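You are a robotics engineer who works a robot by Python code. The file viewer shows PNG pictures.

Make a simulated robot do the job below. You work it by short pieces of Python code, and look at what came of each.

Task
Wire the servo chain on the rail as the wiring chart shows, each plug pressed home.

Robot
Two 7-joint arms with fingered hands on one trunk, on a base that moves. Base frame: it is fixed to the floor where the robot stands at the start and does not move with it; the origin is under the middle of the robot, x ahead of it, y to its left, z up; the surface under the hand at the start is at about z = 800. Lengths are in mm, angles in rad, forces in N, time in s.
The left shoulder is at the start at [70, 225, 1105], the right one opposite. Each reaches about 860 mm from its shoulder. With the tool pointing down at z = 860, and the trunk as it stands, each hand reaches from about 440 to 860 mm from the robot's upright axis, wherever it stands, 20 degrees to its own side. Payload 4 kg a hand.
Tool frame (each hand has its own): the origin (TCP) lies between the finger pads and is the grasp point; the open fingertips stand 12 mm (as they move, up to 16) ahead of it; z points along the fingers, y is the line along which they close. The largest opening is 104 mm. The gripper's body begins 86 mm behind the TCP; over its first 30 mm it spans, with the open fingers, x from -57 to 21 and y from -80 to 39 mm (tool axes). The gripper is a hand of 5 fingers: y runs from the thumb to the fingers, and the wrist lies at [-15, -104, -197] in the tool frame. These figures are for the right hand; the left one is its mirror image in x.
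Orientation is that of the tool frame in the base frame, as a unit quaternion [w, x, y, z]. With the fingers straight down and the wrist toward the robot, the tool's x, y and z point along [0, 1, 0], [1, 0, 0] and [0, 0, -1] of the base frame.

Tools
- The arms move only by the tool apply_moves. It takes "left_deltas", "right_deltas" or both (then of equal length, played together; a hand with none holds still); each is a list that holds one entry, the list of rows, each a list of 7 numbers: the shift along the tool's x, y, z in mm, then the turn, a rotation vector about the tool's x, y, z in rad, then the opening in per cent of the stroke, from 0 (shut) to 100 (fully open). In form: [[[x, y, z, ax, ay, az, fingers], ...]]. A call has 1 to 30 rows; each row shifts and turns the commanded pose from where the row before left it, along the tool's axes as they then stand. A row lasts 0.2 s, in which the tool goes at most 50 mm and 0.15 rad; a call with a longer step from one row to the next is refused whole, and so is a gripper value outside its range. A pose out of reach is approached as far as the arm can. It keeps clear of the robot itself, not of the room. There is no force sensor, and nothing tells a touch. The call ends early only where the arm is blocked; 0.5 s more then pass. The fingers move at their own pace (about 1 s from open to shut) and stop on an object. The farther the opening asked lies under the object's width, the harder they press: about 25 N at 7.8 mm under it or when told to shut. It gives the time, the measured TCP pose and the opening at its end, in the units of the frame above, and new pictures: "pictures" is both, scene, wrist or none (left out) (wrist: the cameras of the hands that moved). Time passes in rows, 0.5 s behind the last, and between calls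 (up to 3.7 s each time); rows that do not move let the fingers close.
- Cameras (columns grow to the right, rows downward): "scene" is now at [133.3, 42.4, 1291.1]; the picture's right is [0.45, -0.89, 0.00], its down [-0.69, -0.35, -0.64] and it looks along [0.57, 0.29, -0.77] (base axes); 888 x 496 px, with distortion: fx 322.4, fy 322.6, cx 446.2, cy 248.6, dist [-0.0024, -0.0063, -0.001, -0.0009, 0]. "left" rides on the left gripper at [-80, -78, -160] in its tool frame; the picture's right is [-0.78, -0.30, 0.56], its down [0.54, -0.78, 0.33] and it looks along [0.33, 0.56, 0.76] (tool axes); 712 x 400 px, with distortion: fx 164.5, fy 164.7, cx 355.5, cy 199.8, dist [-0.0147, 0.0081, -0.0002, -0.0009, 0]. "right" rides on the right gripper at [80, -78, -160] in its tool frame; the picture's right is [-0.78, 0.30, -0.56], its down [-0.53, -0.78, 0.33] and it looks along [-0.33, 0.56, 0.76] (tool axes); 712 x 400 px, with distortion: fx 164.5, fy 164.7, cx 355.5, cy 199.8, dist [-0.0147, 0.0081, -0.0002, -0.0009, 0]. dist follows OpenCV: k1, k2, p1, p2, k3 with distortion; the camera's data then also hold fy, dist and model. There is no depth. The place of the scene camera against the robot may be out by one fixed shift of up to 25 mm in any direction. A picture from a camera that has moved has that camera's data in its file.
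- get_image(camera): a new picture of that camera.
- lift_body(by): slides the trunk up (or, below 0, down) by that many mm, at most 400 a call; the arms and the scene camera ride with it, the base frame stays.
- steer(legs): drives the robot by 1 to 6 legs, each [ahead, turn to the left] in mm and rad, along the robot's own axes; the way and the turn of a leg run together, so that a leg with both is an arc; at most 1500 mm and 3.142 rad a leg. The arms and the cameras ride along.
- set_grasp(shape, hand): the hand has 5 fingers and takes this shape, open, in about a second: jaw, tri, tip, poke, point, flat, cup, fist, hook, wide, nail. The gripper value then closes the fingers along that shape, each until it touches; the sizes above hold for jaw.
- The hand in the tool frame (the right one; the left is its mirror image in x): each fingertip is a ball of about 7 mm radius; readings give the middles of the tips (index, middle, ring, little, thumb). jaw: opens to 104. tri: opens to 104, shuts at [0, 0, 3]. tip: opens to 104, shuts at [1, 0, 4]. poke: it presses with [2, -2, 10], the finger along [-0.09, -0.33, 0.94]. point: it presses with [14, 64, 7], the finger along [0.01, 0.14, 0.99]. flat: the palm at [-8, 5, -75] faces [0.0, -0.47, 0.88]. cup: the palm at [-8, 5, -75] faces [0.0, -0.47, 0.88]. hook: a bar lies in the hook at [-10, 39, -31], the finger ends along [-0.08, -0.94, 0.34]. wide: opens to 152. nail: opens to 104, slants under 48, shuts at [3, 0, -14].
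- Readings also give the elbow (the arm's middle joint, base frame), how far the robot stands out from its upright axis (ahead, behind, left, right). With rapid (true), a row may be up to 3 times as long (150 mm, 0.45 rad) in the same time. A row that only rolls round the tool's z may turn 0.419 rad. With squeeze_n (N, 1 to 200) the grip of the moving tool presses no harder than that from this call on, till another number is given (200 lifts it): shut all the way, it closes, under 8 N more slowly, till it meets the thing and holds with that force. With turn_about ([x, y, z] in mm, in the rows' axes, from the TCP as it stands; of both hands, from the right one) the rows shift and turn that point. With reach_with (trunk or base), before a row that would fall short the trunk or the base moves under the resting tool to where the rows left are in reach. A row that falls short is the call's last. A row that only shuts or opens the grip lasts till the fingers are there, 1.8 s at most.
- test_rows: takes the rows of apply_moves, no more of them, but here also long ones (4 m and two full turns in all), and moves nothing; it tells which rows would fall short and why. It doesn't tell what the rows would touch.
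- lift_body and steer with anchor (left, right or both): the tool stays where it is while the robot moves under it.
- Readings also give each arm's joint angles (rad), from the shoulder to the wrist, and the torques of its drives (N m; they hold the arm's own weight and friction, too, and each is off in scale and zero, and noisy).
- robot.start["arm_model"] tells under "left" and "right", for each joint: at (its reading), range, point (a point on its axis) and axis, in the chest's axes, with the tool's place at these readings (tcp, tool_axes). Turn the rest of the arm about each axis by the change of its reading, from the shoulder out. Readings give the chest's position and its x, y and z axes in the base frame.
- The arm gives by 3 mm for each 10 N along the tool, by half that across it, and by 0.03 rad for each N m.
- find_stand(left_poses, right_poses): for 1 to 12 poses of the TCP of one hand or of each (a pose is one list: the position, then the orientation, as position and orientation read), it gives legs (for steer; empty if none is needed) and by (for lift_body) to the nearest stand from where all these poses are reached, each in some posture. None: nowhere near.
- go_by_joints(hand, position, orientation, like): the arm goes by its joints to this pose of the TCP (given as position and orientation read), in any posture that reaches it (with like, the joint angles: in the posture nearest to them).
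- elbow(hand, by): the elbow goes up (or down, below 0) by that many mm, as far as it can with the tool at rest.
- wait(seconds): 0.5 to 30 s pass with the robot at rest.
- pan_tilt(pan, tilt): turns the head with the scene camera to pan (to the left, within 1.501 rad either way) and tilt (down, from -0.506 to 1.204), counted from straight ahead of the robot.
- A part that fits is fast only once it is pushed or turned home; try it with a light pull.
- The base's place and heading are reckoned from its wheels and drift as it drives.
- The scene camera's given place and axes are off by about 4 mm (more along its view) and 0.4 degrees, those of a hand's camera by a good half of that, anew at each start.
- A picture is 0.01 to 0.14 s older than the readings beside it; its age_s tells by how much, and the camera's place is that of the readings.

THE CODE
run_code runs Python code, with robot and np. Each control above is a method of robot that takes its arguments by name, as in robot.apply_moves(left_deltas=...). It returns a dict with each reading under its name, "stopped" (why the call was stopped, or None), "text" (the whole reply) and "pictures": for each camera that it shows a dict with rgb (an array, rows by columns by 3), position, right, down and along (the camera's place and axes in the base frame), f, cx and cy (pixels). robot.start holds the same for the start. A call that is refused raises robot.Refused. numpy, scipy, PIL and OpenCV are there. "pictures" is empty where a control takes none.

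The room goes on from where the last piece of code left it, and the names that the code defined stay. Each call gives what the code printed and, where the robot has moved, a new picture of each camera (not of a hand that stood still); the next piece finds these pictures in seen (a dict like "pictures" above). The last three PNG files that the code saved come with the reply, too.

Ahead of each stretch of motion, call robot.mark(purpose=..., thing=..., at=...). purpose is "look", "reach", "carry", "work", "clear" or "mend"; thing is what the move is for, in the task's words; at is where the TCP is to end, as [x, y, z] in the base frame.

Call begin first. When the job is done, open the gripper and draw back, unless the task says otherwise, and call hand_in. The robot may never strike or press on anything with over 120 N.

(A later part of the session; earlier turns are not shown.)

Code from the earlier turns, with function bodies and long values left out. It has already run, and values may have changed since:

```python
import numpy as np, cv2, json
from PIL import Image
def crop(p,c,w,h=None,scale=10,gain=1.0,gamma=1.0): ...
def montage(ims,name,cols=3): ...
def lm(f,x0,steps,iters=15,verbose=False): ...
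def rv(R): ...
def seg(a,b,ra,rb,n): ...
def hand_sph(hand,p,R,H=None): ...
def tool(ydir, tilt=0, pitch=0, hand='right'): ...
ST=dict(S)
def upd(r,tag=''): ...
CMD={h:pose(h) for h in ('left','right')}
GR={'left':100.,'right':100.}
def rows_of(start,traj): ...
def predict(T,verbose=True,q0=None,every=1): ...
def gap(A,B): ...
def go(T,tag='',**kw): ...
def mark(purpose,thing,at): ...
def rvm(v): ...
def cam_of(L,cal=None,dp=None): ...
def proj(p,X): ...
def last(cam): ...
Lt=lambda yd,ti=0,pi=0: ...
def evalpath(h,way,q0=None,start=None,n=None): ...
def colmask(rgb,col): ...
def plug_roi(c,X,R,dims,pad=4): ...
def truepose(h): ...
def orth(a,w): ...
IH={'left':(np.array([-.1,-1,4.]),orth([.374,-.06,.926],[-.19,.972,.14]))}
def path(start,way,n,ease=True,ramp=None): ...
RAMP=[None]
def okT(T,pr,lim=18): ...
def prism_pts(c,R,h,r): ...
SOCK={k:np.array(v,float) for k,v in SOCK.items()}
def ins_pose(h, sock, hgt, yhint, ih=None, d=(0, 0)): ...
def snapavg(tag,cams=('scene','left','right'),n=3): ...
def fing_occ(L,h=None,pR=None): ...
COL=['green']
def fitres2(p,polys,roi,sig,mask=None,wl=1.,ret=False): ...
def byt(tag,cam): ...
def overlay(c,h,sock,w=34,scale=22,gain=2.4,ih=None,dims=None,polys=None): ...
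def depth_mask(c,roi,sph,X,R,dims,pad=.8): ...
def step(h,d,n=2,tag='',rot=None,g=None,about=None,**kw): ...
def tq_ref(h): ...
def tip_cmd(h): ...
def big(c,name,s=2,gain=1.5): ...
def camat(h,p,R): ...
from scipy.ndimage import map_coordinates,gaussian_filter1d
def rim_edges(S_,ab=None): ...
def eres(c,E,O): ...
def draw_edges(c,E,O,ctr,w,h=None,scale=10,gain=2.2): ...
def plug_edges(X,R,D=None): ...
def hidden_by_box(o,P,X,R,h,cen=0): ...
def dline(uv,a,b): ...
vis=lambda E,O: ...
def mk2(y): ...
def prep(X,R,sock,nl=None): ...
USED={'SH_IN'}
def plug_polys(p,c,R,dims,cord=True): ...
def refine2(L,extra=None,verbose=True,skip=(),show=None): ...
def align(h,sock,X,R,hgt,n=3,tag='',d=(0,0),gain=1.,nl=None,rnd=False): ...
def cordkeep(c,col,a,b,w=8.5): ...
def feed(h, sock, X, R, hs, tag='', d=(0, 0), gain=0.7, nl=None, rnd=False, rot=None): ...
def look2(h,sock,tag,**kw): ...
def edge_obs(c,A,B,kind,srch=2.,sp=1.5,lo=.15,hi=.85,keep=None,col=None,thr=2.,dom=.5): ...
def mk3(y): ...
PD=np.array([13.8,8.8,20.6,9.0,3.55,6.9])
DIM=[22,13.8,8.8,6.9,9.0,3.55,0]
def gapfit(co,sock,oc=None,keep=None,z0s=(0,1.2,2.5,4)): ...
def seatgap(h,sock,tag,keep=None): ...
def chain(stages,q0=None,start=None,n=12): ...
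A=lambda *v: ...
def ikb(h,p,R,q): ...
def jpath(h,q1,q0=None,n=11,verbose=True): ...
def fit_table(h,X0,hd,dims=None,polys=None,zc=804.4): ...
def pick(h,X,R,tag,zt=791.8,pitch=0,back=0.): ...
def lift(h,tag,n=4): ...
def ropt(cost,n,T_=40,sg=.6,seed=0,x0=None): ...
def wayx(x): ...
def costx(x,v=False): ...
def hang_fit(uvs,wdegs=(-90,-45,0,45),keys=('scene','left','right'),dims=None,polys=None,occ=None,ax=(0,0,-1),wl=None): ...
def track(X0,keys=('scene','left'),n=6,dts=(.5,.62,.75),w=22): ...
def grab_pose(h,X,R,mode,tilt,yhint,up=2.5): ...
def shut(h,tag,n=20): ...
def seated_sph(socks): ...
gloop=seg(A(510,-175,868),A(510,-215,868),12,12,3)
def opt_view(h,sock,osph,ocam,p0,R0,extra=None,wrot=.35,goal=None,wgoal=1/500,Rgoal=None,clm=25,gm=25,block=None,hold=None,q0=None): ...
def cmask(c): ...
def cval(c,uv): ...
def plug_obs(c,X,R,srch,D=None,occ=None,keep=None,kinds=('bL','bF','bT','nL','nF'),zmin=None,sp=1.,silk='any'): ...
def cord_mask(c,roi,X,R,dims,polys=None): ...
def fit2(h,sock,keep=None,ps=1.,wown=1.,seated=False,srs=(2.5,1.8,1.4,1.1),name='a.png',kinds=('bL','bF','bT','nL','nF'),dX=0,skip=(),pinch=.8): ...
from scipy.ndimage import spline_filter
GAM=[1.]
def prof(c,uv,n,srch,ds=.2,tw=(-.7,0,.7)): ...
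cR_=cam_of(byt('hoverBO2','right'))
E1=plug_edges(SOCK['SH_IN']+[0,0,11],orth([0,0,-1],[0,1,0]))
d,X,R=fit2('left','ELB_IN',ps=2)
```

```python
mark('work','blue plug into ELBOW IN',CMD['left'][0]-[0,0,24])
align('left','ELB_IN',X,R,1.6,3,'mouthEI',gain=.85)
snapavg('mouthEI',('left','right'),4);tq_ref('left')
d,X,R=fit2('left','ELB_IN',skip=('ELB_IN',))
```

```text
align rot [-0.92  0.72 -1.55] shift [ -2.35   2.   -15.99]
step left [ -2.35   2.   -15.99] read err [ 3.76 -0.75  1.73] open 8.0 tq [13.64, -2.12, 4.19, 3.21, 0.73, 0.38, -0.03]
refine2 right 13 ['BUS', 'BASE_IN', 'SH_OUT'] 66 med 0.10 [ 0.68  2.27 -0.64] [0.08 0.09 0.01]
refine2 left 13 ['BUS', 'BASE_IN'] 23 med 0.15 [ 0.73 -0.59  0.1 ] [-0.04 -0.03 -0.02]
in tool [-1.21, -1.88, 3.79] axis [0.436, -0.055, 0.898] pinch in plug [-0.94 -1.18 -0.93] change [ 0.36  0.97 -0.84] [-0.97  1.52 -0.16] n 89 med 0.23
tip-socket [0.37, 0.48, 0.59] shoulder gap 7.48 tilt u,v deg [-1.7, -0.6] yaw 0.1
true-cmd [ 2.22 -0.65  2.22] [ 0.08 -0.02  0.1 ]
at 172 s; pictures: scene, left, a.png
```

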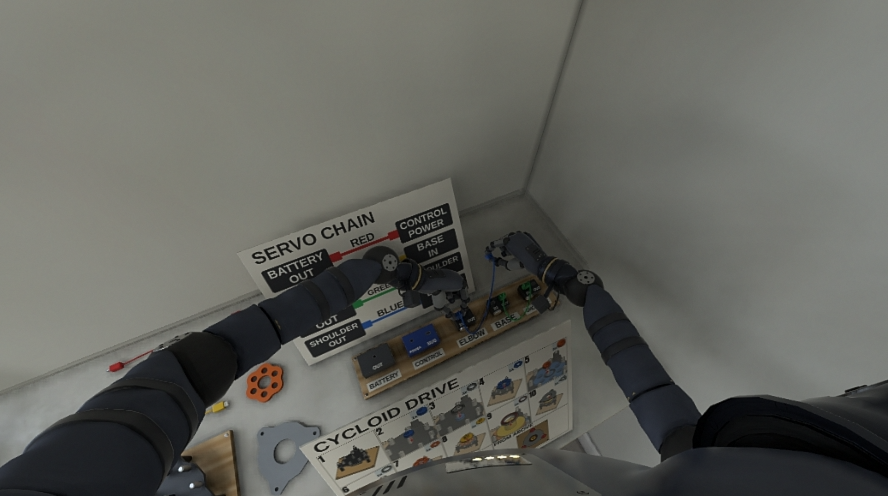

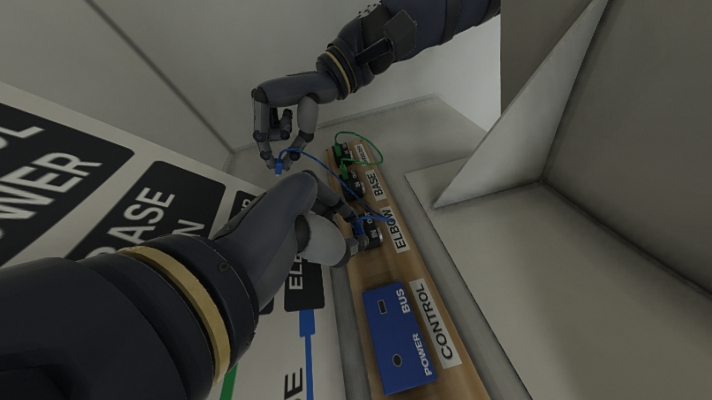

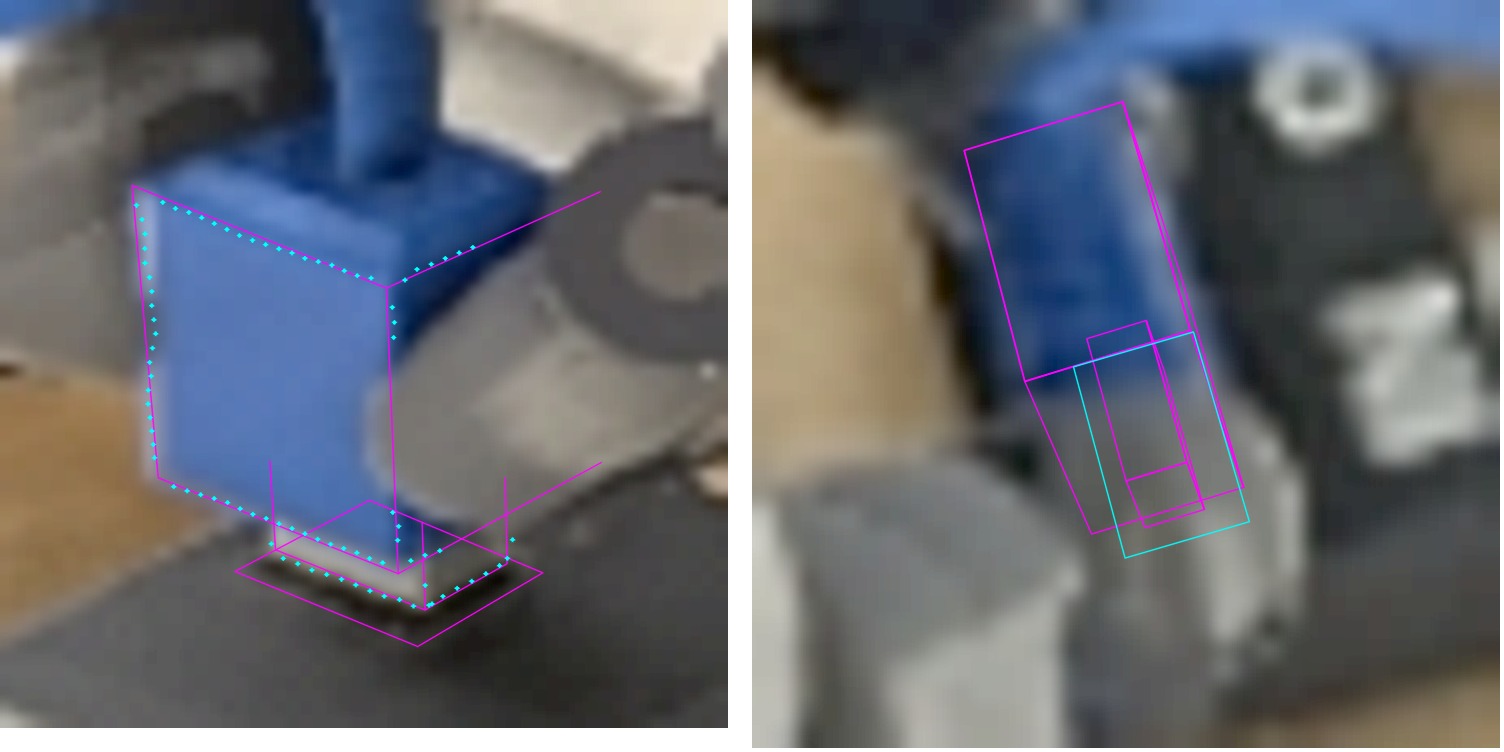

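```python
def rows_rel(h,ds,tag='',rots=None,about=None):
    p,Rc=CMD[h];about=tip_cmd(h) if about is None else about;tr=[]
    for i,dv in enumerate(ds):
        Q=np.eye(3) if rots is None else rvm(np.radians(rots[i]));tr.append((about+Q@(p-about)+dv,Q@Rc,GR[h]))
    r=upd(robot.apply_moves(**{h+'_deltas':[rows_of(CMD[h],tr)]}),tag);CMD[h]=tr[-1][:2]
rows_rel('left',[A(-.25,0,-1),A(-.25,0,-2.4),A(-.25,.6,-4),A(-.25,1.2,-5.8),A(-.25,1.5,-8)],'inEI',rots=[[0,-.7,0]]*5)
d,X,R=look2('left','ELB_IN','inEI',seated=True,skip=('ELB_IN',),ps=1.5)
```

```text
refine2 right 13 ['BUS', 'BASE_IN', 'SH_OUT'] 65 med 0.14 [ 0.73  2.12 -0.73] [0.09 0.09 0.02]
refine2 left 14 ['BUS', 'BASE_IN'] 23 med 0.19 [0.02 0.22 1.02] [-0.07 -0.02  0.06]
in tool [-2.95, -0.53, 1.96] axis [0.452, -0.058, 0.89] pinch in plug [ 1.17 -1.46 -0.88] change [-0.65 -1.23  2.5 ] [ 0.25 -1.05  0.24] n 60 med 0.15
tip-socket [-0.7, -0.65, -1.59] shoulder gap 5.30 tilt u,v deg [0.1, -0.5] yaw 0.4
true-cmd [ 1.71 -2.08  5.55] [-0.06 -0.02  0.16]
force by hand [-1.23  0.21 -9.25]
at 174 s; pictures: scene, left, a.png
```

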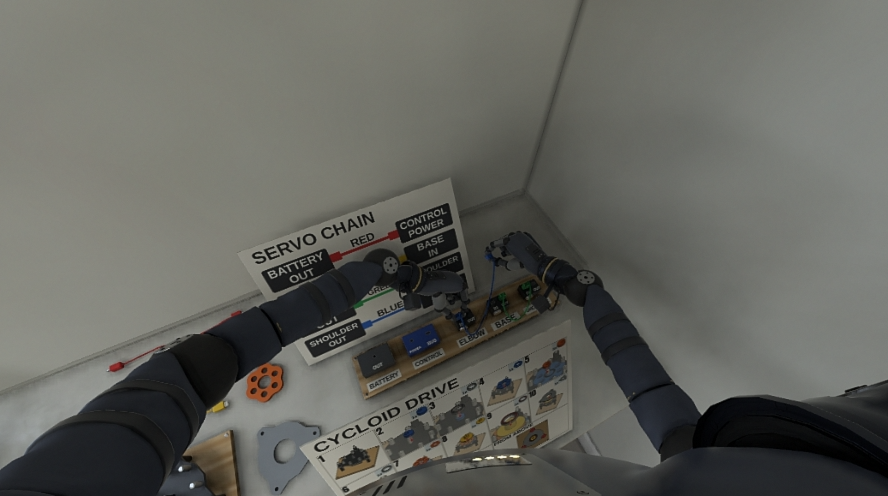

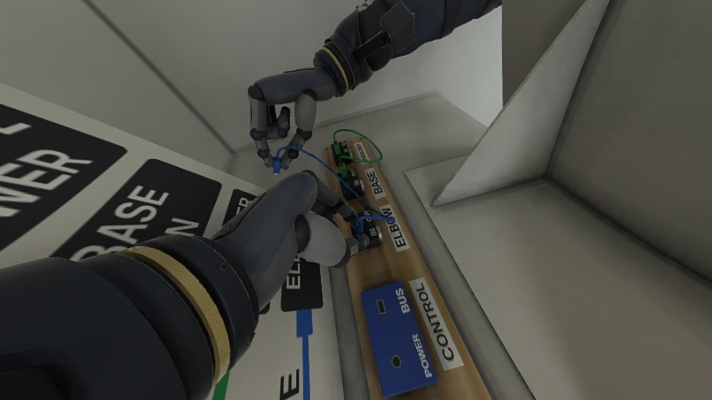

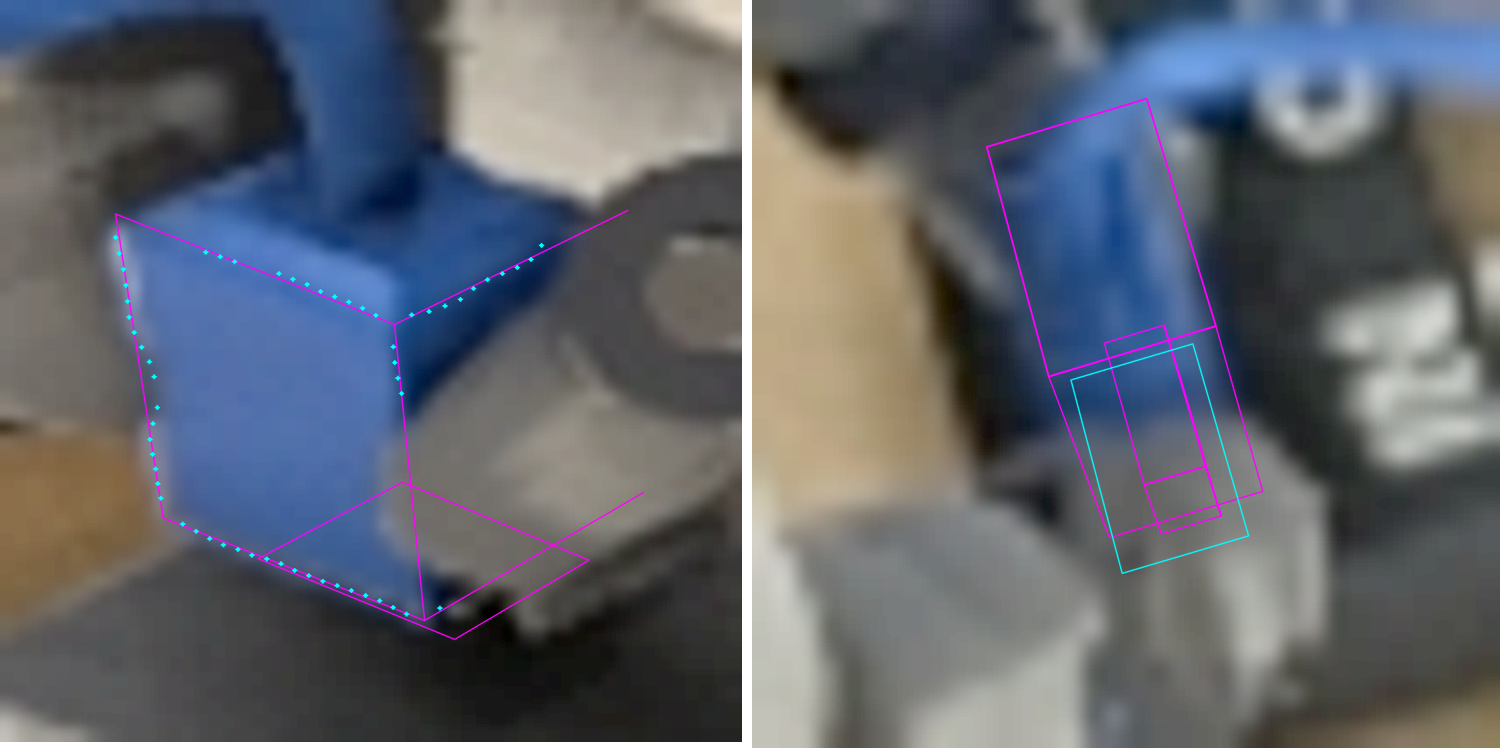

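```python
rows_rel('left',[A(0,.3,-1.2),A(0,.5,-2.6),A(0,.7,-4),A(0,.8,-5.2)],'inEI2')
g1,i1=seatgap('left','ELB_IN','inEI2');montage([i1],'a.png',1);print(ST['left_fingertips'],ST['left_opening'])
```

```text
z0 0 gap 0.30 score 45
   z0 1.2 gap 0.33 score 45
   z0 2.5 gap 3.61 score 28
   z0 4 gap 3.61 score 28
inEI2 gap 0.30 xy [-0.13  0.06] rot [-0.53 -0.05  0.78] tool [586.64 -49.45 849.49] true-cmd [ 1.64 -2.76  6.69]
force by hand [ -1.66   0.52 -12.41]
[[-2.0, 8.7, 3.1], [9.2, -2.7, -58.4], [24.9, -4.5, -65.8], [37.4, -6.4, -70.2], [-1.2, -12.7, 1.9]] 8.3
at 175 s; pictures: scene, left, a.png
```

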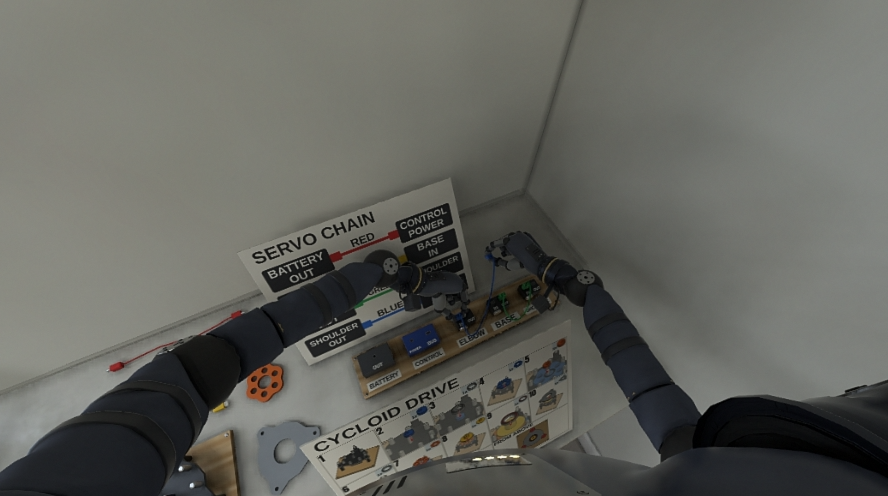

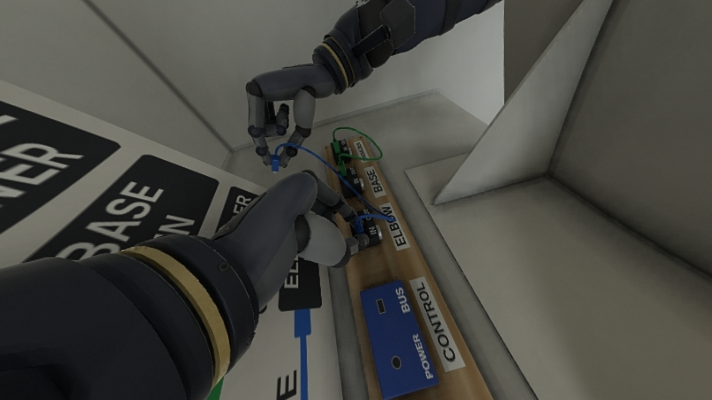

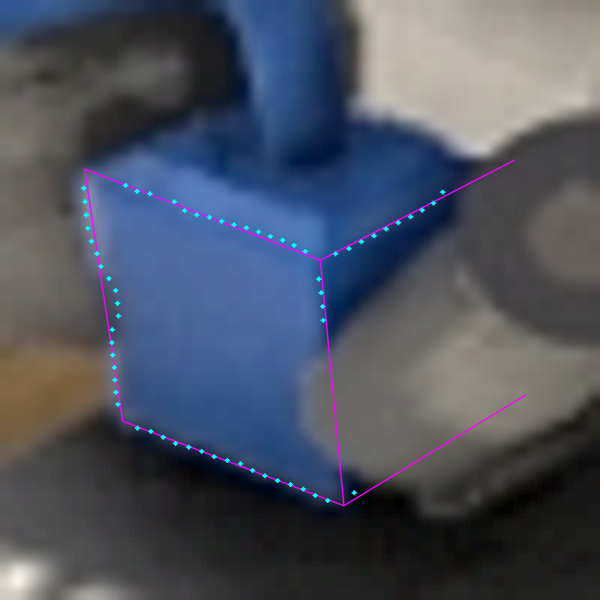

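```python
rows_rel('left',[A(0,.5,-1.2),A(0,1,-2.4)],'homeEI');g1,i1=seatgap('left','ELB_IN','homeEI')
mark('work','blue plug in ELBOW IN: light pull',CMD['left'][0]+[0,0,11])
step('left',[0,-4.2,11.8],4,'pullEI');g2,i2=seatgap('left','ELB_IN','pullEI')
montage([i1,i2],'a.png',2)
```

```text
z0 0 gap 0.45 score 44
   z0 1.2 gap 0.45 score 43
   z0 2.5 gap 3.62 score 30
   z0 4 gap 3.73 score 30
homeEI gap 0.45 xy [-0.2   0.06] rot [0.51 0.17 0.69] tool [586.8  -49.35 848.86] true-cmd [ 1.8  -3.67  8.45]
force by hand [ -1.43   2.12 -15.28]
step left [ 0.  -4.2 11.8] read err [ 1.73  0.44 -1.11] open 8.3 tq [13.54, -2.82, 3.77, 4.59, 1.13, 0.12, 0.16]
   z0 0 gap 0.54 score 44
   z0 1.2 gap 0.54 score 45
   z0 2.5 gap 3.59 score 33
   z0 4 gap 3.65 score 32
pullEI gap 0.54 xy [-0.35  0.05] rot [ 0.37 -0.82  0.66] tool [585.98 -49.78 850.88] true-cmd [ 0.97  0.1  -1.33]
force by hand [-1.77  0.49  2.36]
at 176 s; pictures: scene, a.png
```

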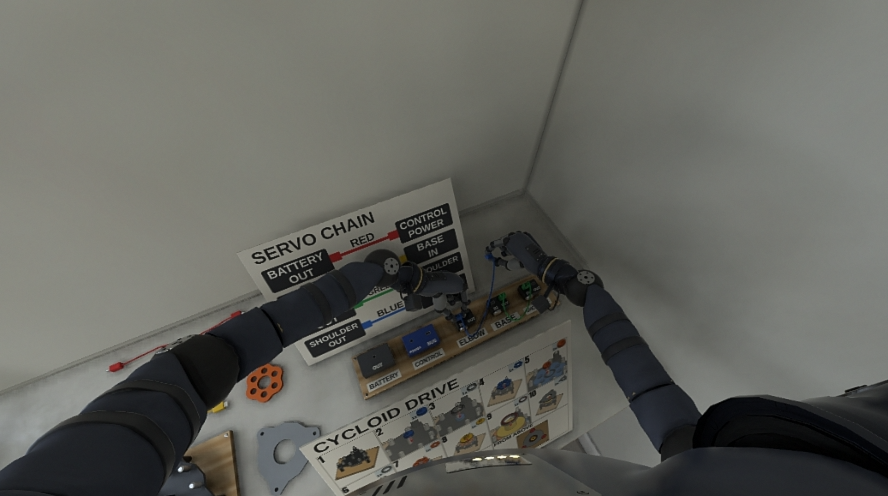

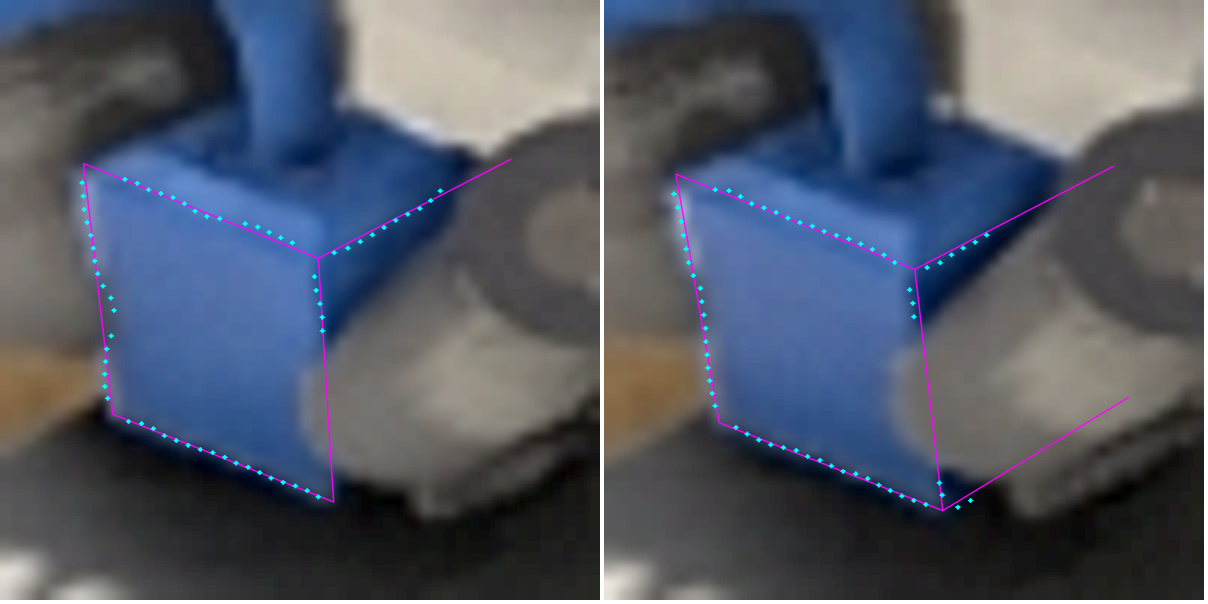

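```python
USED.add('ELB_IN');co=cam_of(last('right'));COL[0]='green'
ims=[gapfit(co,k,z0s=(0,1.5))[1] for k in ('BASE_OUT','SH_IN')];COL[0]='blue';montage(ims,'b.png',2)
pR_,RR_=ins_pose('right','SH_OUT',0,np.array([1,0,0.]));osph=hand_sph('right',pR_,RR_);ocam=camat('right',pR_,RR_)
print(pR_,RR_[:,1],RR_[:,2],evalpath('right',[(A(630,-230,940),tool(0,26,15),0),(pR_,RR_,0)])[:4],gap(osph,seated_sph(['SH_IN'])))
ex=np.r_[seated_sph(['BASE_OUT','SH_IN','ELB_IN']),gloop]
blk=np.r_[fing_occ(last('right'),'right',(pR_,RR_)),seg(SOCK['SH_IN']+[0,0,4],SOCK['SH_IN']+[0,0,17],5,5,4),seated_sph(['BASE_OUT'])]
ql=np.array(ST['left_joint angles'])
cand=[opt_view('left','SH_OUT',osph,ocam,p,R,ex,wrot=w,block=blk,q0=ql) for p,R in [(A(600,-130,920),Lt(-66,16)),(A(600,-100,930),Lt(-50,0,15)),(A(590,-150,930),Lt(-90,10,20))] for w in (.1,.3)]
pl,Rl=CMD['left']
for p,R in cand: print(evalpath('left',[(pl-Rl[:,2]*45,Rl,0),(p,R,0)],n=10)[:4])
```

```text
z0 0 gap 0.04 score 40
   z0 1.5 gap 0.04 score 40
   z0 0 gap -0.03 score 46
   z0 1.5 gap -0.16 score 50
[ 583.62 -255.48  860.26] [ 0.99 -0.12  0.06] [ 0.11  0.48 -0.87] (np.float64(38.33524832229716), 'rwall', np.float64(0.7656662046017131), array([-0.17,  0.64, -0.13,  1.53,  1.36, -0.68, -0.33])) 12.72737392610933
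3.18 [ 574. -104.  888.] sd [1.34 1.23 2.56] uv [340. 158.] cam [ 611.  -49. 1073.] dist 310 cl 25 gap 25 occ 27 bl 6 rot 0.40 arm 26 chart y [ 0.19 -0.96 -0.18] z [-0.69  0.   -0.73]
3.40 [ 612. -113.  920.] sd [1.45 1.24 2.78] uv [362. 183.] cam [ 607.  -26. 1097.] dist 343 cl 25 gap 53 occ 22 bl 6 rot 0.08 arm 41 chart y [ 0.13 -0.99  0.04] z [-0.48 -0.1  -0.87]
3.26 [ 624. -113.  878.] sd [1.33 1.23 2.63] uv [323. 152.] cam [ 589.  -69. 1067.] dist 291 cl 25 gap 25 occ 26 bl 6 rot 0.61 arm 58 chart y [-0.32 -0.9  -0.28] z [-0.1   0.33 -0.94]
3.30 [597. -95. 886.] sd [1.36 1.23 2.62] uv [325. 156.] cam [ 604.  -47. 1077.] dist 313 cl 25 gap 25 occ 23 bl 6 rot 0.32 arm 32 chart y [-0.15 -0.97 -0.17] z [-0.43  0.22 -0.88]
2.81 [ 638. -202.  858.] sd [1.19 1.28 1.71] uv [392. 182.] cam [516. -77. 950.] dist 218 cl 30 gap 25 occ 50 bl 4 rot 0.79 arm 25 cyc y [ 0.01 -0.92  0.38] z [ 0.26 -0.37 -0.89]
2.72 [ 646. -194.  838.] sd [1.16 1.27 1.57] uv [371. 159.] cam [511. -88. 935.] dist 203 cl 25 gap 25 occ 44 bl 5 rot 0.87 arm 25 cyc y [-0.03 -0.98  0.19] z [ 0.39 -0.19 -0.9 ]
(np.float64(12.71219036765418), 'chart', np.float64(0.44051098491395047), array([ 0.8 ,  0.04, -1.38,  0.94,  1.71, -0.94, -0.28]))
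(np.float64(17.483882112369407), 'chart', np.float64(0.5278719730278262), array([ 0.83,  0.13, -1.35,  1.12,  1.62, -0.83, -0.41]))
(np.float64(16.191570051465174), 'chart', np.float64(0.20917721015414836), array([ 0.97, -0.19, -1.56,  0.73,  1.47, -1.07, -0.73]))
(np.float64(18.256311960402414), 'chart', np.float64(0.3439160094661349), array([ 0.9 , -0.06, -1.45,  0.84,  1.63, -1.08, -0.6 ]))
(np.float64(16.407991610716437), 'chart', np.float64(0.34409994375934194), array([ 0.57, -0.06, -1.3 ,  0.98,  0.61, -0.19, -0.33]))
(np.float64(13.191111745200335), 'chart', np.float64(0.2842299970722088), array([ 0.58, -0.12, -1.34,  0.94,  0.21, -0.36, -0.07]))
at 176 s; pictures: b.png
```

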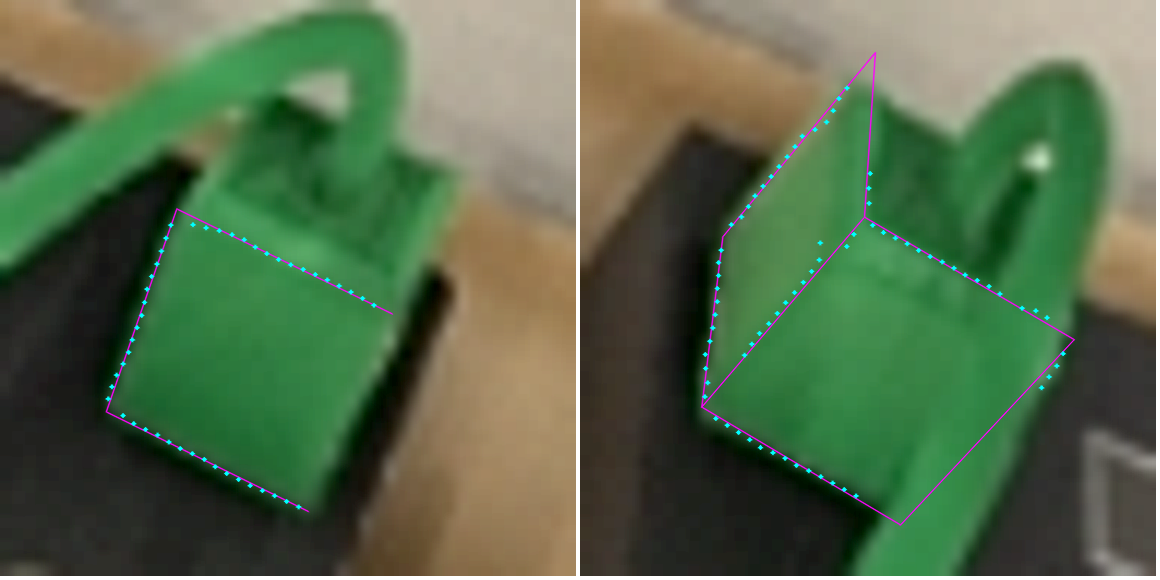

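```python
bcord=np.r_[seg(A(575,-50,880),A(535,-85,850),8,15,4),seg(A(535,-85,850),A(555,-230,885),18,18,8)]
pA,RA=A(552,-205,1005),tool(-3,28,3);hsA=hand_sph('right',pA,RA)
for p,a in [(A(625,-165,885),(-85,-12,18)),(A(630,-175,875),(-88,-10,22)),(A(632,-170,875),(-80,-12,12)),(A(635,-180,870),(-85,-14,10)),(A(625,-150,890),(-75,-8,10)),(A(638,-185,865),(-90,-14,20)),(A(630,-170,880),(-95,-10,10))]:
    R_=Lt(*a);c=camat('left',p,R_);X=SOCK['SH_OUT']+[0,0,5];hs=hand_sph('left',p,R_)
    print(p,a,'cam',c['position'].round(),'uv',proj(c,X).round(),proj(c,pA).round(),'dist %.0f %.0f'%(np.linalg.norm(c['position']-X),np.linalg.norm(c['position']-pA)),'gap R %.0f RA %.0f ex %.0f cord %.0f'%(gap(hs,osph),gap(hs,hsA),gap(hs,ex),gap(hs,bcord)),'blk %.0f self %.0f'%(gap(seg(c['position'],X,0,0,120),blk),gap(seg(c['position']+(X-c['position'])*.2,X,0,0,80),hs[:-2])),evalpath('left',[(pl-Rl[:,2]*40+[-6,0,0],Rl,0),(A(600,-85,925),Lt(-88,8,8),0),(p,R_,0)],n=14)[:4])
```

```text
[ 625. -165.  885.] (-85, -12, 18) cam [501. -56. 992.] uv [394. 179.] [298.  88.] dist 262 158 gap R 63 RA 56 ex 29 cord 50 blk 5 self 53 (np.float64(21.15975605736699), 'chart', np.float64(0.48003519825070323), array([ 0.57,  0.08, -1.32,  1.29,  0.3 , -0.44,  0.08]))
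[ 630. -175.  875.] (-88, -10, 22) cam [517. -50. 977.] uv [394. 183.] [297.  73.] dist 253 161 gap R 54 RA 65 ex 30 cord 49 blk 3 self 52 (np.float64(21.130878425642656), 'chart', np.float64(0.46851657220172105), array([ 0.62,  0.07, -1.39,  1.17,  0.58, -0.26, -0.11]))
[ 632. -170.  875.] (-80, -12, 12) cam [501. -83. 994.] uv [394. 170.] [278.  67.] dist 243 132 gap R 51 RA 58 ex 31 cord 52 blk 6 self 56 (np.float64(21.15950857642448), 'chart', np.float64(0.4095423862941382), array([ 0.6 ,  0.01, -1.35,  1.23,  0.22, -0.57,  0.23]))
[ 635. -180.  870.] (-85, -14, 10) cam [508. -88. 989.] uv [389. 170.] [256.  65.] dist 234 126 gap R 39 RA 55 ex 32 cord 47 blk 6 self 52 (np.float64(21.12930661544562), 'chart', np.float64(0.3720757851197656), array([ 0.66, -0.03, -1.41,  1.15,  0.33, -0.54,  0.12]))
[ 625. -150.  890.] (-75, -8, 10) cam [ 497.  -75. 1020.] uv [397. 168.] [315.  77.] dist 266 141 gap R 73 RA 57 ex 36 cord 54 blk 5 self 57 (np.float64(21.085527853545244), 'chart', np.float64(0.4688433223094467), array([ 0.61,  0.07, -1.35,  1.36,  0.23, -0.7 ,  0.33]))
[ 638. -185.  865.] (-90, -14, 20) cam [519. -63. 964.] uv [392. 176.] [267.  56.] dist 235 151 gap R 41 RA 69 ex 34 cord 48 blk 3 self 52 (np.float64(21.283935191949176), 'chart', np.float64(0.41292439396825226), array([ 0.63,  0.01, -1.4 ,  1.09,  0.51, -0.25, -0.11]))
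[ 630. -170.  880.] (-95, -10, 10) cam [ 531.  -57. 1007.] uv [381. 176.] [288.  79.] dist 262 150 gap R 53 RA 57 ex 34 cord 46 blk 4 self 44 (np.float64(20.777548760564443), 'chart', np.float64(0.43075310060564603), array([ 0.79,  0.03, -1.52,  1.16,  0.83, -0.46, -0.24]))
at 176 s; pictures: none, as the robot has not moved
```

```python
def seq(h,*parts):
    # parts: int = rows of rest; (ways,n) = a flowing piece
    cur=(*CMD[h],GR[h]);tr=[]
    for p in parts:
        if isinstance(p,int): tr+=[cur]*p
        else: tr+=path(cur,p[0],p[1]);cur=tr[-1]
    return tr
def pad(T):
    n=max(map(len,T.values()));T={h:t+[t[-1]]*(n-len(t)) for h,t in T.items()}
    print('rows',n,{h:(round(max(np.linalg.norm(r[:3]) for r in rows_of(CMD[h],T[h])),1),round(max(np.linalg.norm(r[3:6]) for r in rows_of(CMD[h],T[h])),3)) for h in T});return T
pVL,RVL=A(633,-175,872),Lt(-82,-13,11)
pl,Rl=CMD['left'];sav=(CMD['left'],GR['left']);CMD['left']=(pl+[0,1,-3.5],Rl);GR['left']=30;RAMP[0]=2
T=pad({'left':seq('left',([(pl-Rl[:,2]*42+[-5,0,0],Rl,30),(A(602,-70,925),Lt(-88,12,6),30),(A(618,-120,915),Lt(-85,0,9),20),(pVL,RVL,15)],14)),
       'right':seq('right',([(A(650,-184,975),tool(2,24,22),0),(A(595,-198,1015),tool(-2,27,9),0),(pA,RA,0)],9))})
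pr=predict(T,every=2);ok=okT(T,pr,17)
print([int(gap(l[1],seg(r[0]+[0,8,25],A(545,-85,835),4,4,15))) for l,r in zip(pr['left'],T['right'])])
CMD['left'],GR['left']=sav
```

```text
rows 14 {'left': (np.float64(22.8), np.float64(0.066)), 'right': (np.float64(29.6), np.float64(0.081))}
l 0 [590. -47. 861.] ok elb [ 574.  340. 1139.] arm 30 chart hand 18 chart 0.70 0.26 -1.35 1.19 1.64 -0.79 -0.63
l 2 [600. -47. 897.] ok elb [ 588.  354. 1155.] arm 46 chart hand 29 chart 0.76 0.32 -1.37 1.32 1.59 -0.79 -0.51
l 4 [601. -58. 919.] ok elb [ 599.  360. 1167.] arm 80 chart hand 45 chart 0.81 0.34 -1.42 1.46 1.39 -0.72 -0.33
l 6 [604. -76. 925.] ok elb [ 602.  352. 1169.] arm 104 chart hand 53 chart 0.83 0.32 -1.46 1.52 1.16 -0.67 -0.17
l 8 [ 614. -107.  919.] ok elb [ 594.  329. 1159.] arm 116 chart hand 48 chart 0.80 0.24 -1.46 1.48 0.90 -0.63 -0.02
l 10 [ 623. -137.  906.] ok elb [ 577.  302. 1143.] arm 99 cyc hand 44 chart 0.74 0.15 -1.43 1.40 0.62 -0.63 0.10
l 12 [ 631. -167.  880.] ok elb [ 548.  267. 1125.] arm 61 cyc hand 44 chart 0.66 0.03 -1.40 1.25 0.33 -0.58 0.18
l 13 [ 633. -175.  872.] ok elb [ 539.  258. 1120.] arm 51 cyc hand 44 chart 0.63 -0.01 -1.38 1.19 0.26 -0.57 0.20
r 0 [ 674. -177.  904.] ok elb [ 196. -215. 1074.] arm 47 cyc hand 42 chart -0.12 0.36 -0.10 1.54 1.63 -0.51 -1.09
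r 2 [ 659. -181.  957.] ok elb [ 184. -275. 1104.] arm 74 cyc hand 47 cyc -0.12 0.58 -0.19 1.77 1.27 -0.52 -0.42
r 4 [ 633. -189.  996.] ok elb [ 173. -296. 1120.] arm 84 rwall hand 83 cyc -0.15 0.65 -0.11 1.94 1.10 -0.71 -0.07
r 6 [ 591. -199. 1015.] ok elb [ 150. -313. 1141.] arm 67 rwall hand 92 rwall -0.23 0.74 -0.01 2.07 1.08 -0.87 0.14
r 8 [ 552. -205. 1005.] ok elb [ 123. -319. 1157.] arm 61 rwall hand 73 cyc -0.35 0.78 0.06 2.11 1.13 -0.89 0.17
r 10 [ 552. -205. 1005.] ok elb [ 123. -319. 1157.] arm 61 rwall hand 73 cyc -0.35 0.78 0.06 2.11 1.13 -0.89 0.17
r 12 [ 552. -205. 1005.] ok elb [ 123. -319. 1157.] arm 61 rwall hand 73 cyc -0.35 0.78 0.06 2.11 1.13 -0.89 0.17
r 13 [ 552. -205. 1005.] ok elb [ 123. -319. 1157.] arm 61 rwall hand 73 cyc -0.35 0.78 0.06 2.11 1.13 -0.89 0.17
hand-hand [93, 92, 91, 89, 87, 87, 88, 82, 77, 70, 61, 55, 56, 55]
min clearance 18 chart
['every row is in reach']
[27, 35, 38, 38, 36, 34, 35, 43, 50, 52, 47, 42, 36, 33]
at 176 s; pictures: scene
```

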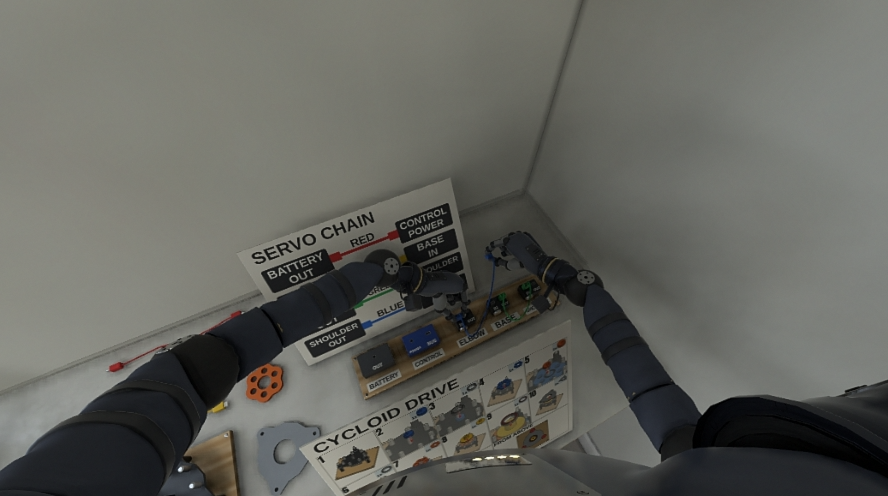

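```python
if ok:
    mark('clear','blue plug in ELBOW IN',pVL);step('left',[0,1,-3.5],2,'relEI',g=30)
    mark('carry','blue plug to SHOULDER OUT',pR_);go(T,'b15');snapavg('b15',('left','right'),3);big(last('left')['p'],'b.png')
```

```text
step left [ 0.   1.  -3.5] read err [ 0.21 -0.06  0.99] open 24.9 tq [12.77, -2.77, 4.24, 3.46, 0.83, 0.27, -0.01]
left err [ 0.6   0.69 -0.2 ] deg [ 0.37 -0.23  0.15]
right err [-1.26 -2.95 -0.3 ] deg [ 0.03 -0.41  0.34]
t 180.5 chest [ 227.72  128.07 1382.1 ] head -14.3
left p [ 633.6  -174.31  871.8 ] open 15.7 elbow [ 534.32  255.67 1119.9 ] q 0.63 -0.02 -1.38 1.18 0.25 -0.57 0.19 arm 48 cyc hand 43 chart
right p [ 550.74 -207.95 1004.7 ] open 7.1 elbow [ 123.29 -306.58 1143.9 ] q -0.35 0.73 0.09 2.10 1.13 -0.94 0.12 arm 74 rwall hand 75 cyc
at 180 s; pictures: scene, right, left, b.png
```

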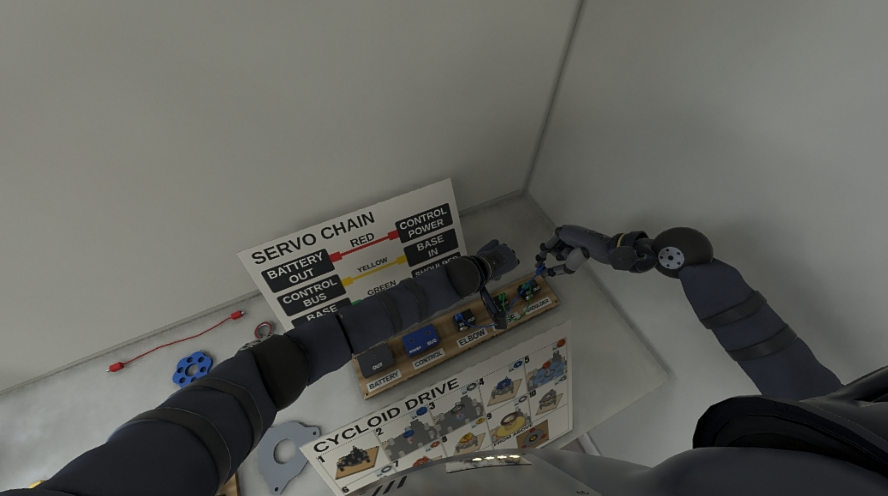

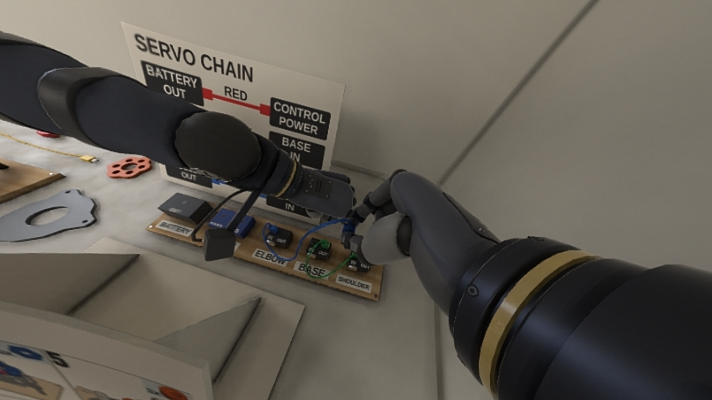

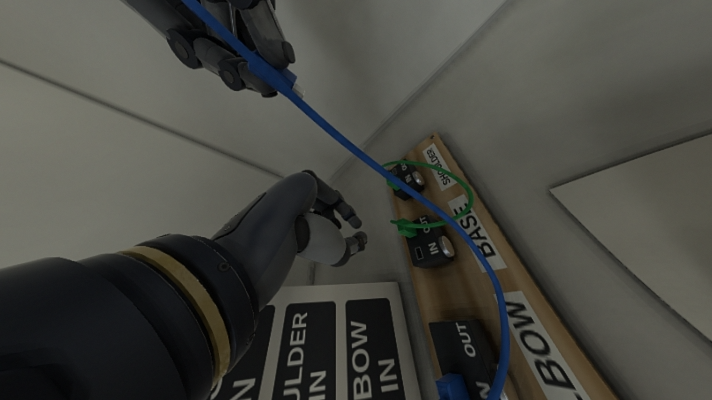

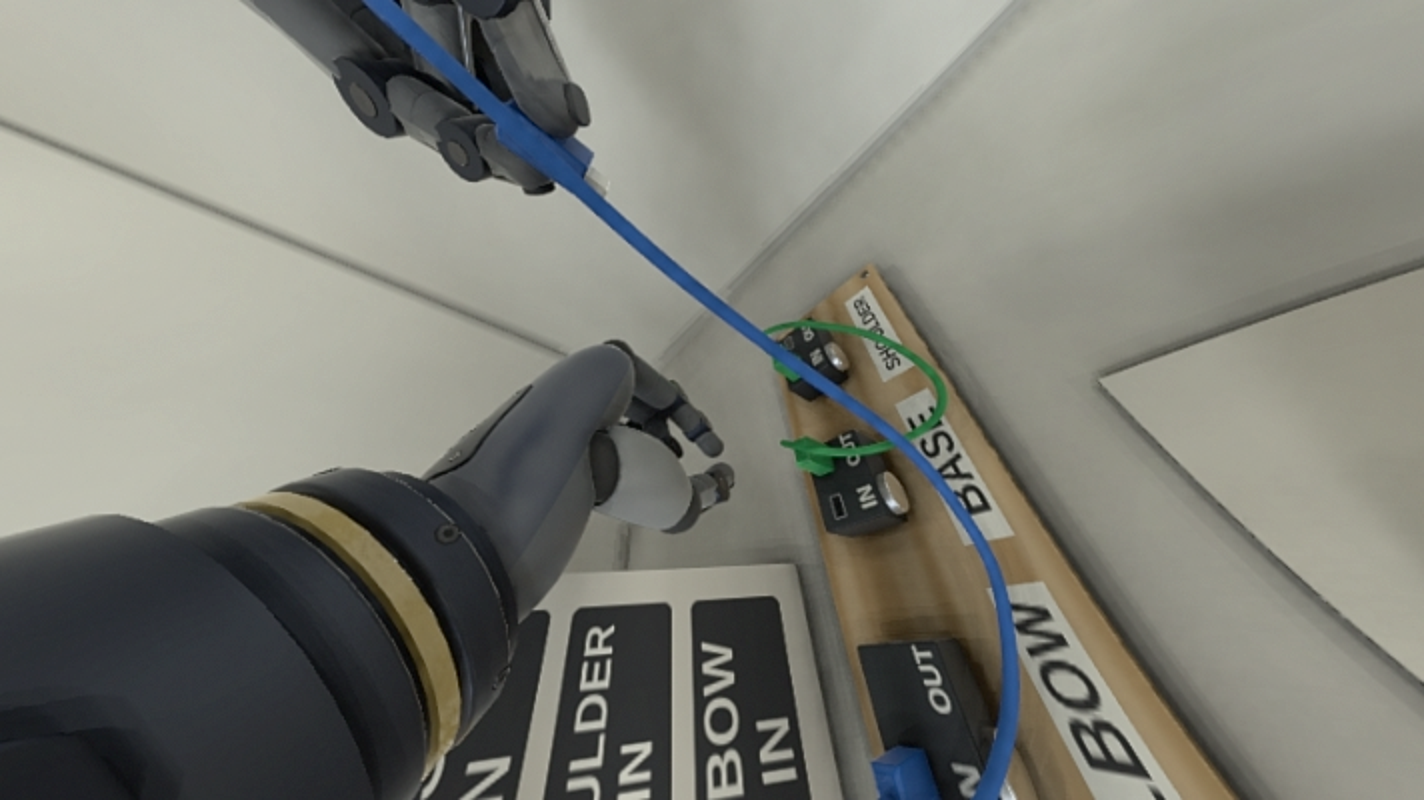

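```python
snapavg('b15b',('left','right','scene'),4)
SOCK['air']=pA-[0,0,24];ih0=IH['right']
d,X,R=fit2('right','air',ps=1.5,skip=('SH_OUT',))
im,o=crop(last('left')['p'],(275,75),84,70,scale=11,gain=2.4,gamma=.8);Image.fromarray(im).save('b.png');print(o)
```

```text
refine2 left 4 ['BASE_IN'] 14 med 0.11 [-0.42 -0.05 -0.14] [-0.01  0.03 -0.03]
refine2 right 21 no rims [-0.26 -0.49  0.02  0.    0.   -0.  ]
in tool [-0.96, -0.12, 6.33] axis [-0.487, -0.036, 0.873] pinch in plug [-3.96  1.   -0.05] change [ 0.29  0.08 -0.43] [-0.01 -1.64  1.02] n 89 med 0.13
tip-socket [0.48, -0.41, -0.49] shoulder gap 6.40 tilt u,v deg [1.2, -1.0] yaw 5.0
true-cmd [-0.2  -2.21 -0.57] [ 0.18 -0.26  0.38]
(233, 40)
at 180 s; pictures: a.png, b.png
```

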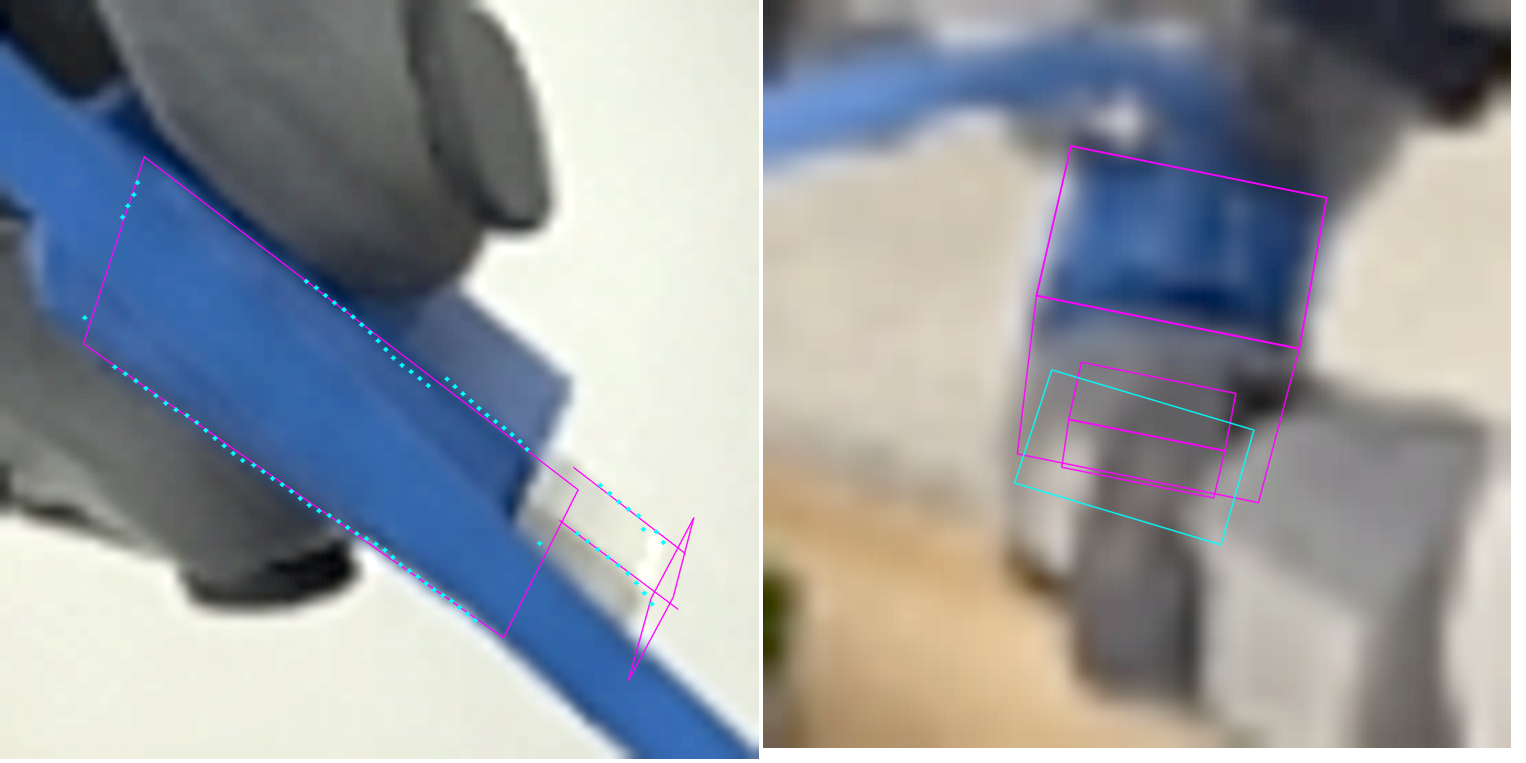

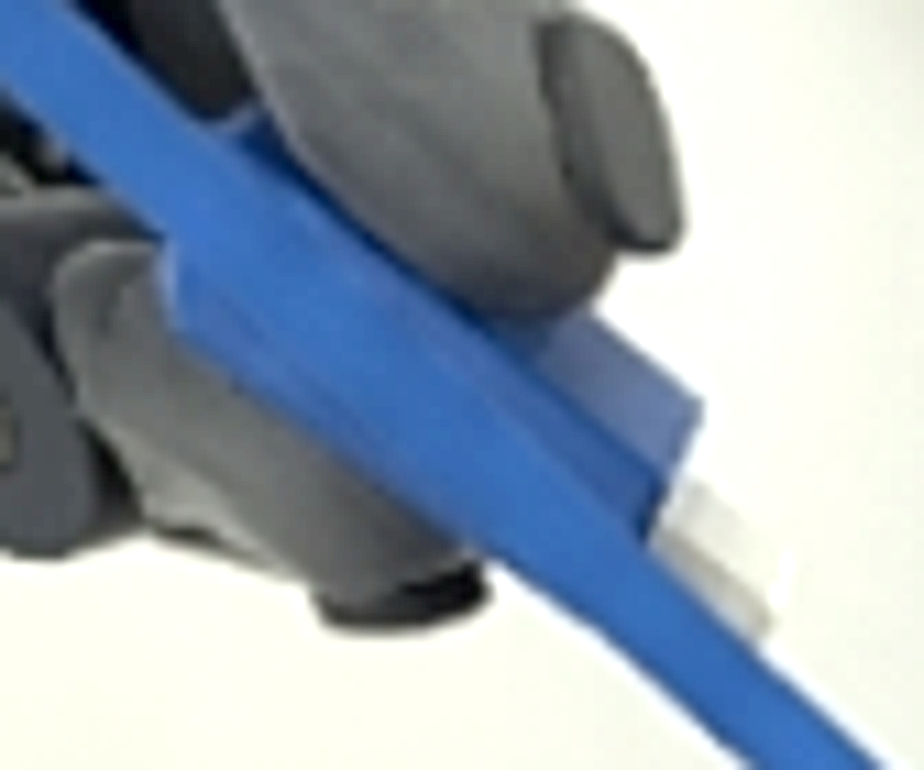

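```python
keepA=lambda uv:dline(uv,(233,43),(310,110))>5.2 or uv[0]<272
d,X,R=fit2('right','air',ps=1.5,skip=('SH_OUT',),dX=A(0,0,2),keep=keepA)
d,X,R=fit2('right','air',ps=1.5,skip=('SH_OUT',),keep=keepA)
```

```text
refine2 left 4 ['BASE_IN'] 14 med 0.11 [-0.42 -0.05 -0.14] [-0.01  0.03 -0.03]
refine2 right 21 no rims [-0.26 -0.49  0.02  0.    0.   -0.  ]
in tool [0.03, -0.11, 4.57] axis [-0.487, -0.034, 0.873] pinch in plug [-1.94  1.02 -0.11] change [-0.1   0.05  2.02] [ 0.02 -0.1  -0.2 ] n 109 med 0.17
tip-socket [0.41, -0.35, 1.52] shoulder gap 8.42 tilt u,v deg [1.3, -1.0] yaw 4.8
true-cmd [-0.2  -2.21 -0.57] [ 0.18 -0.26  0.38]
refine2 left 4 ['BASE_IN'] 14 med 0.11 [-0.42 -0.05 -0.14] [-0.01  0.03 -0.03]
refine2 right 21 no rims [-0.26 -0.49  0.02  0.    0.   -0.  ]
in tool [0.05, -0.12, 4.56] axis [-0.487, -0.033, 0.873] pinch in plug [-1.92  1.03 -0.12] change [-0.01  0.01  0.02] [ 0.   -0.03 -0.02] n 111 med 0.18
tip-socket [0.42, -0.34, 1.54] shoulder gap 8.44 tilt u,v deg [1.3, -1.0] yaw 4.8
true-cmd [-0.2  -2.21 -0.57] [ 0.18 -0.26  0.38]
at 180 s; pictures: a.png
```

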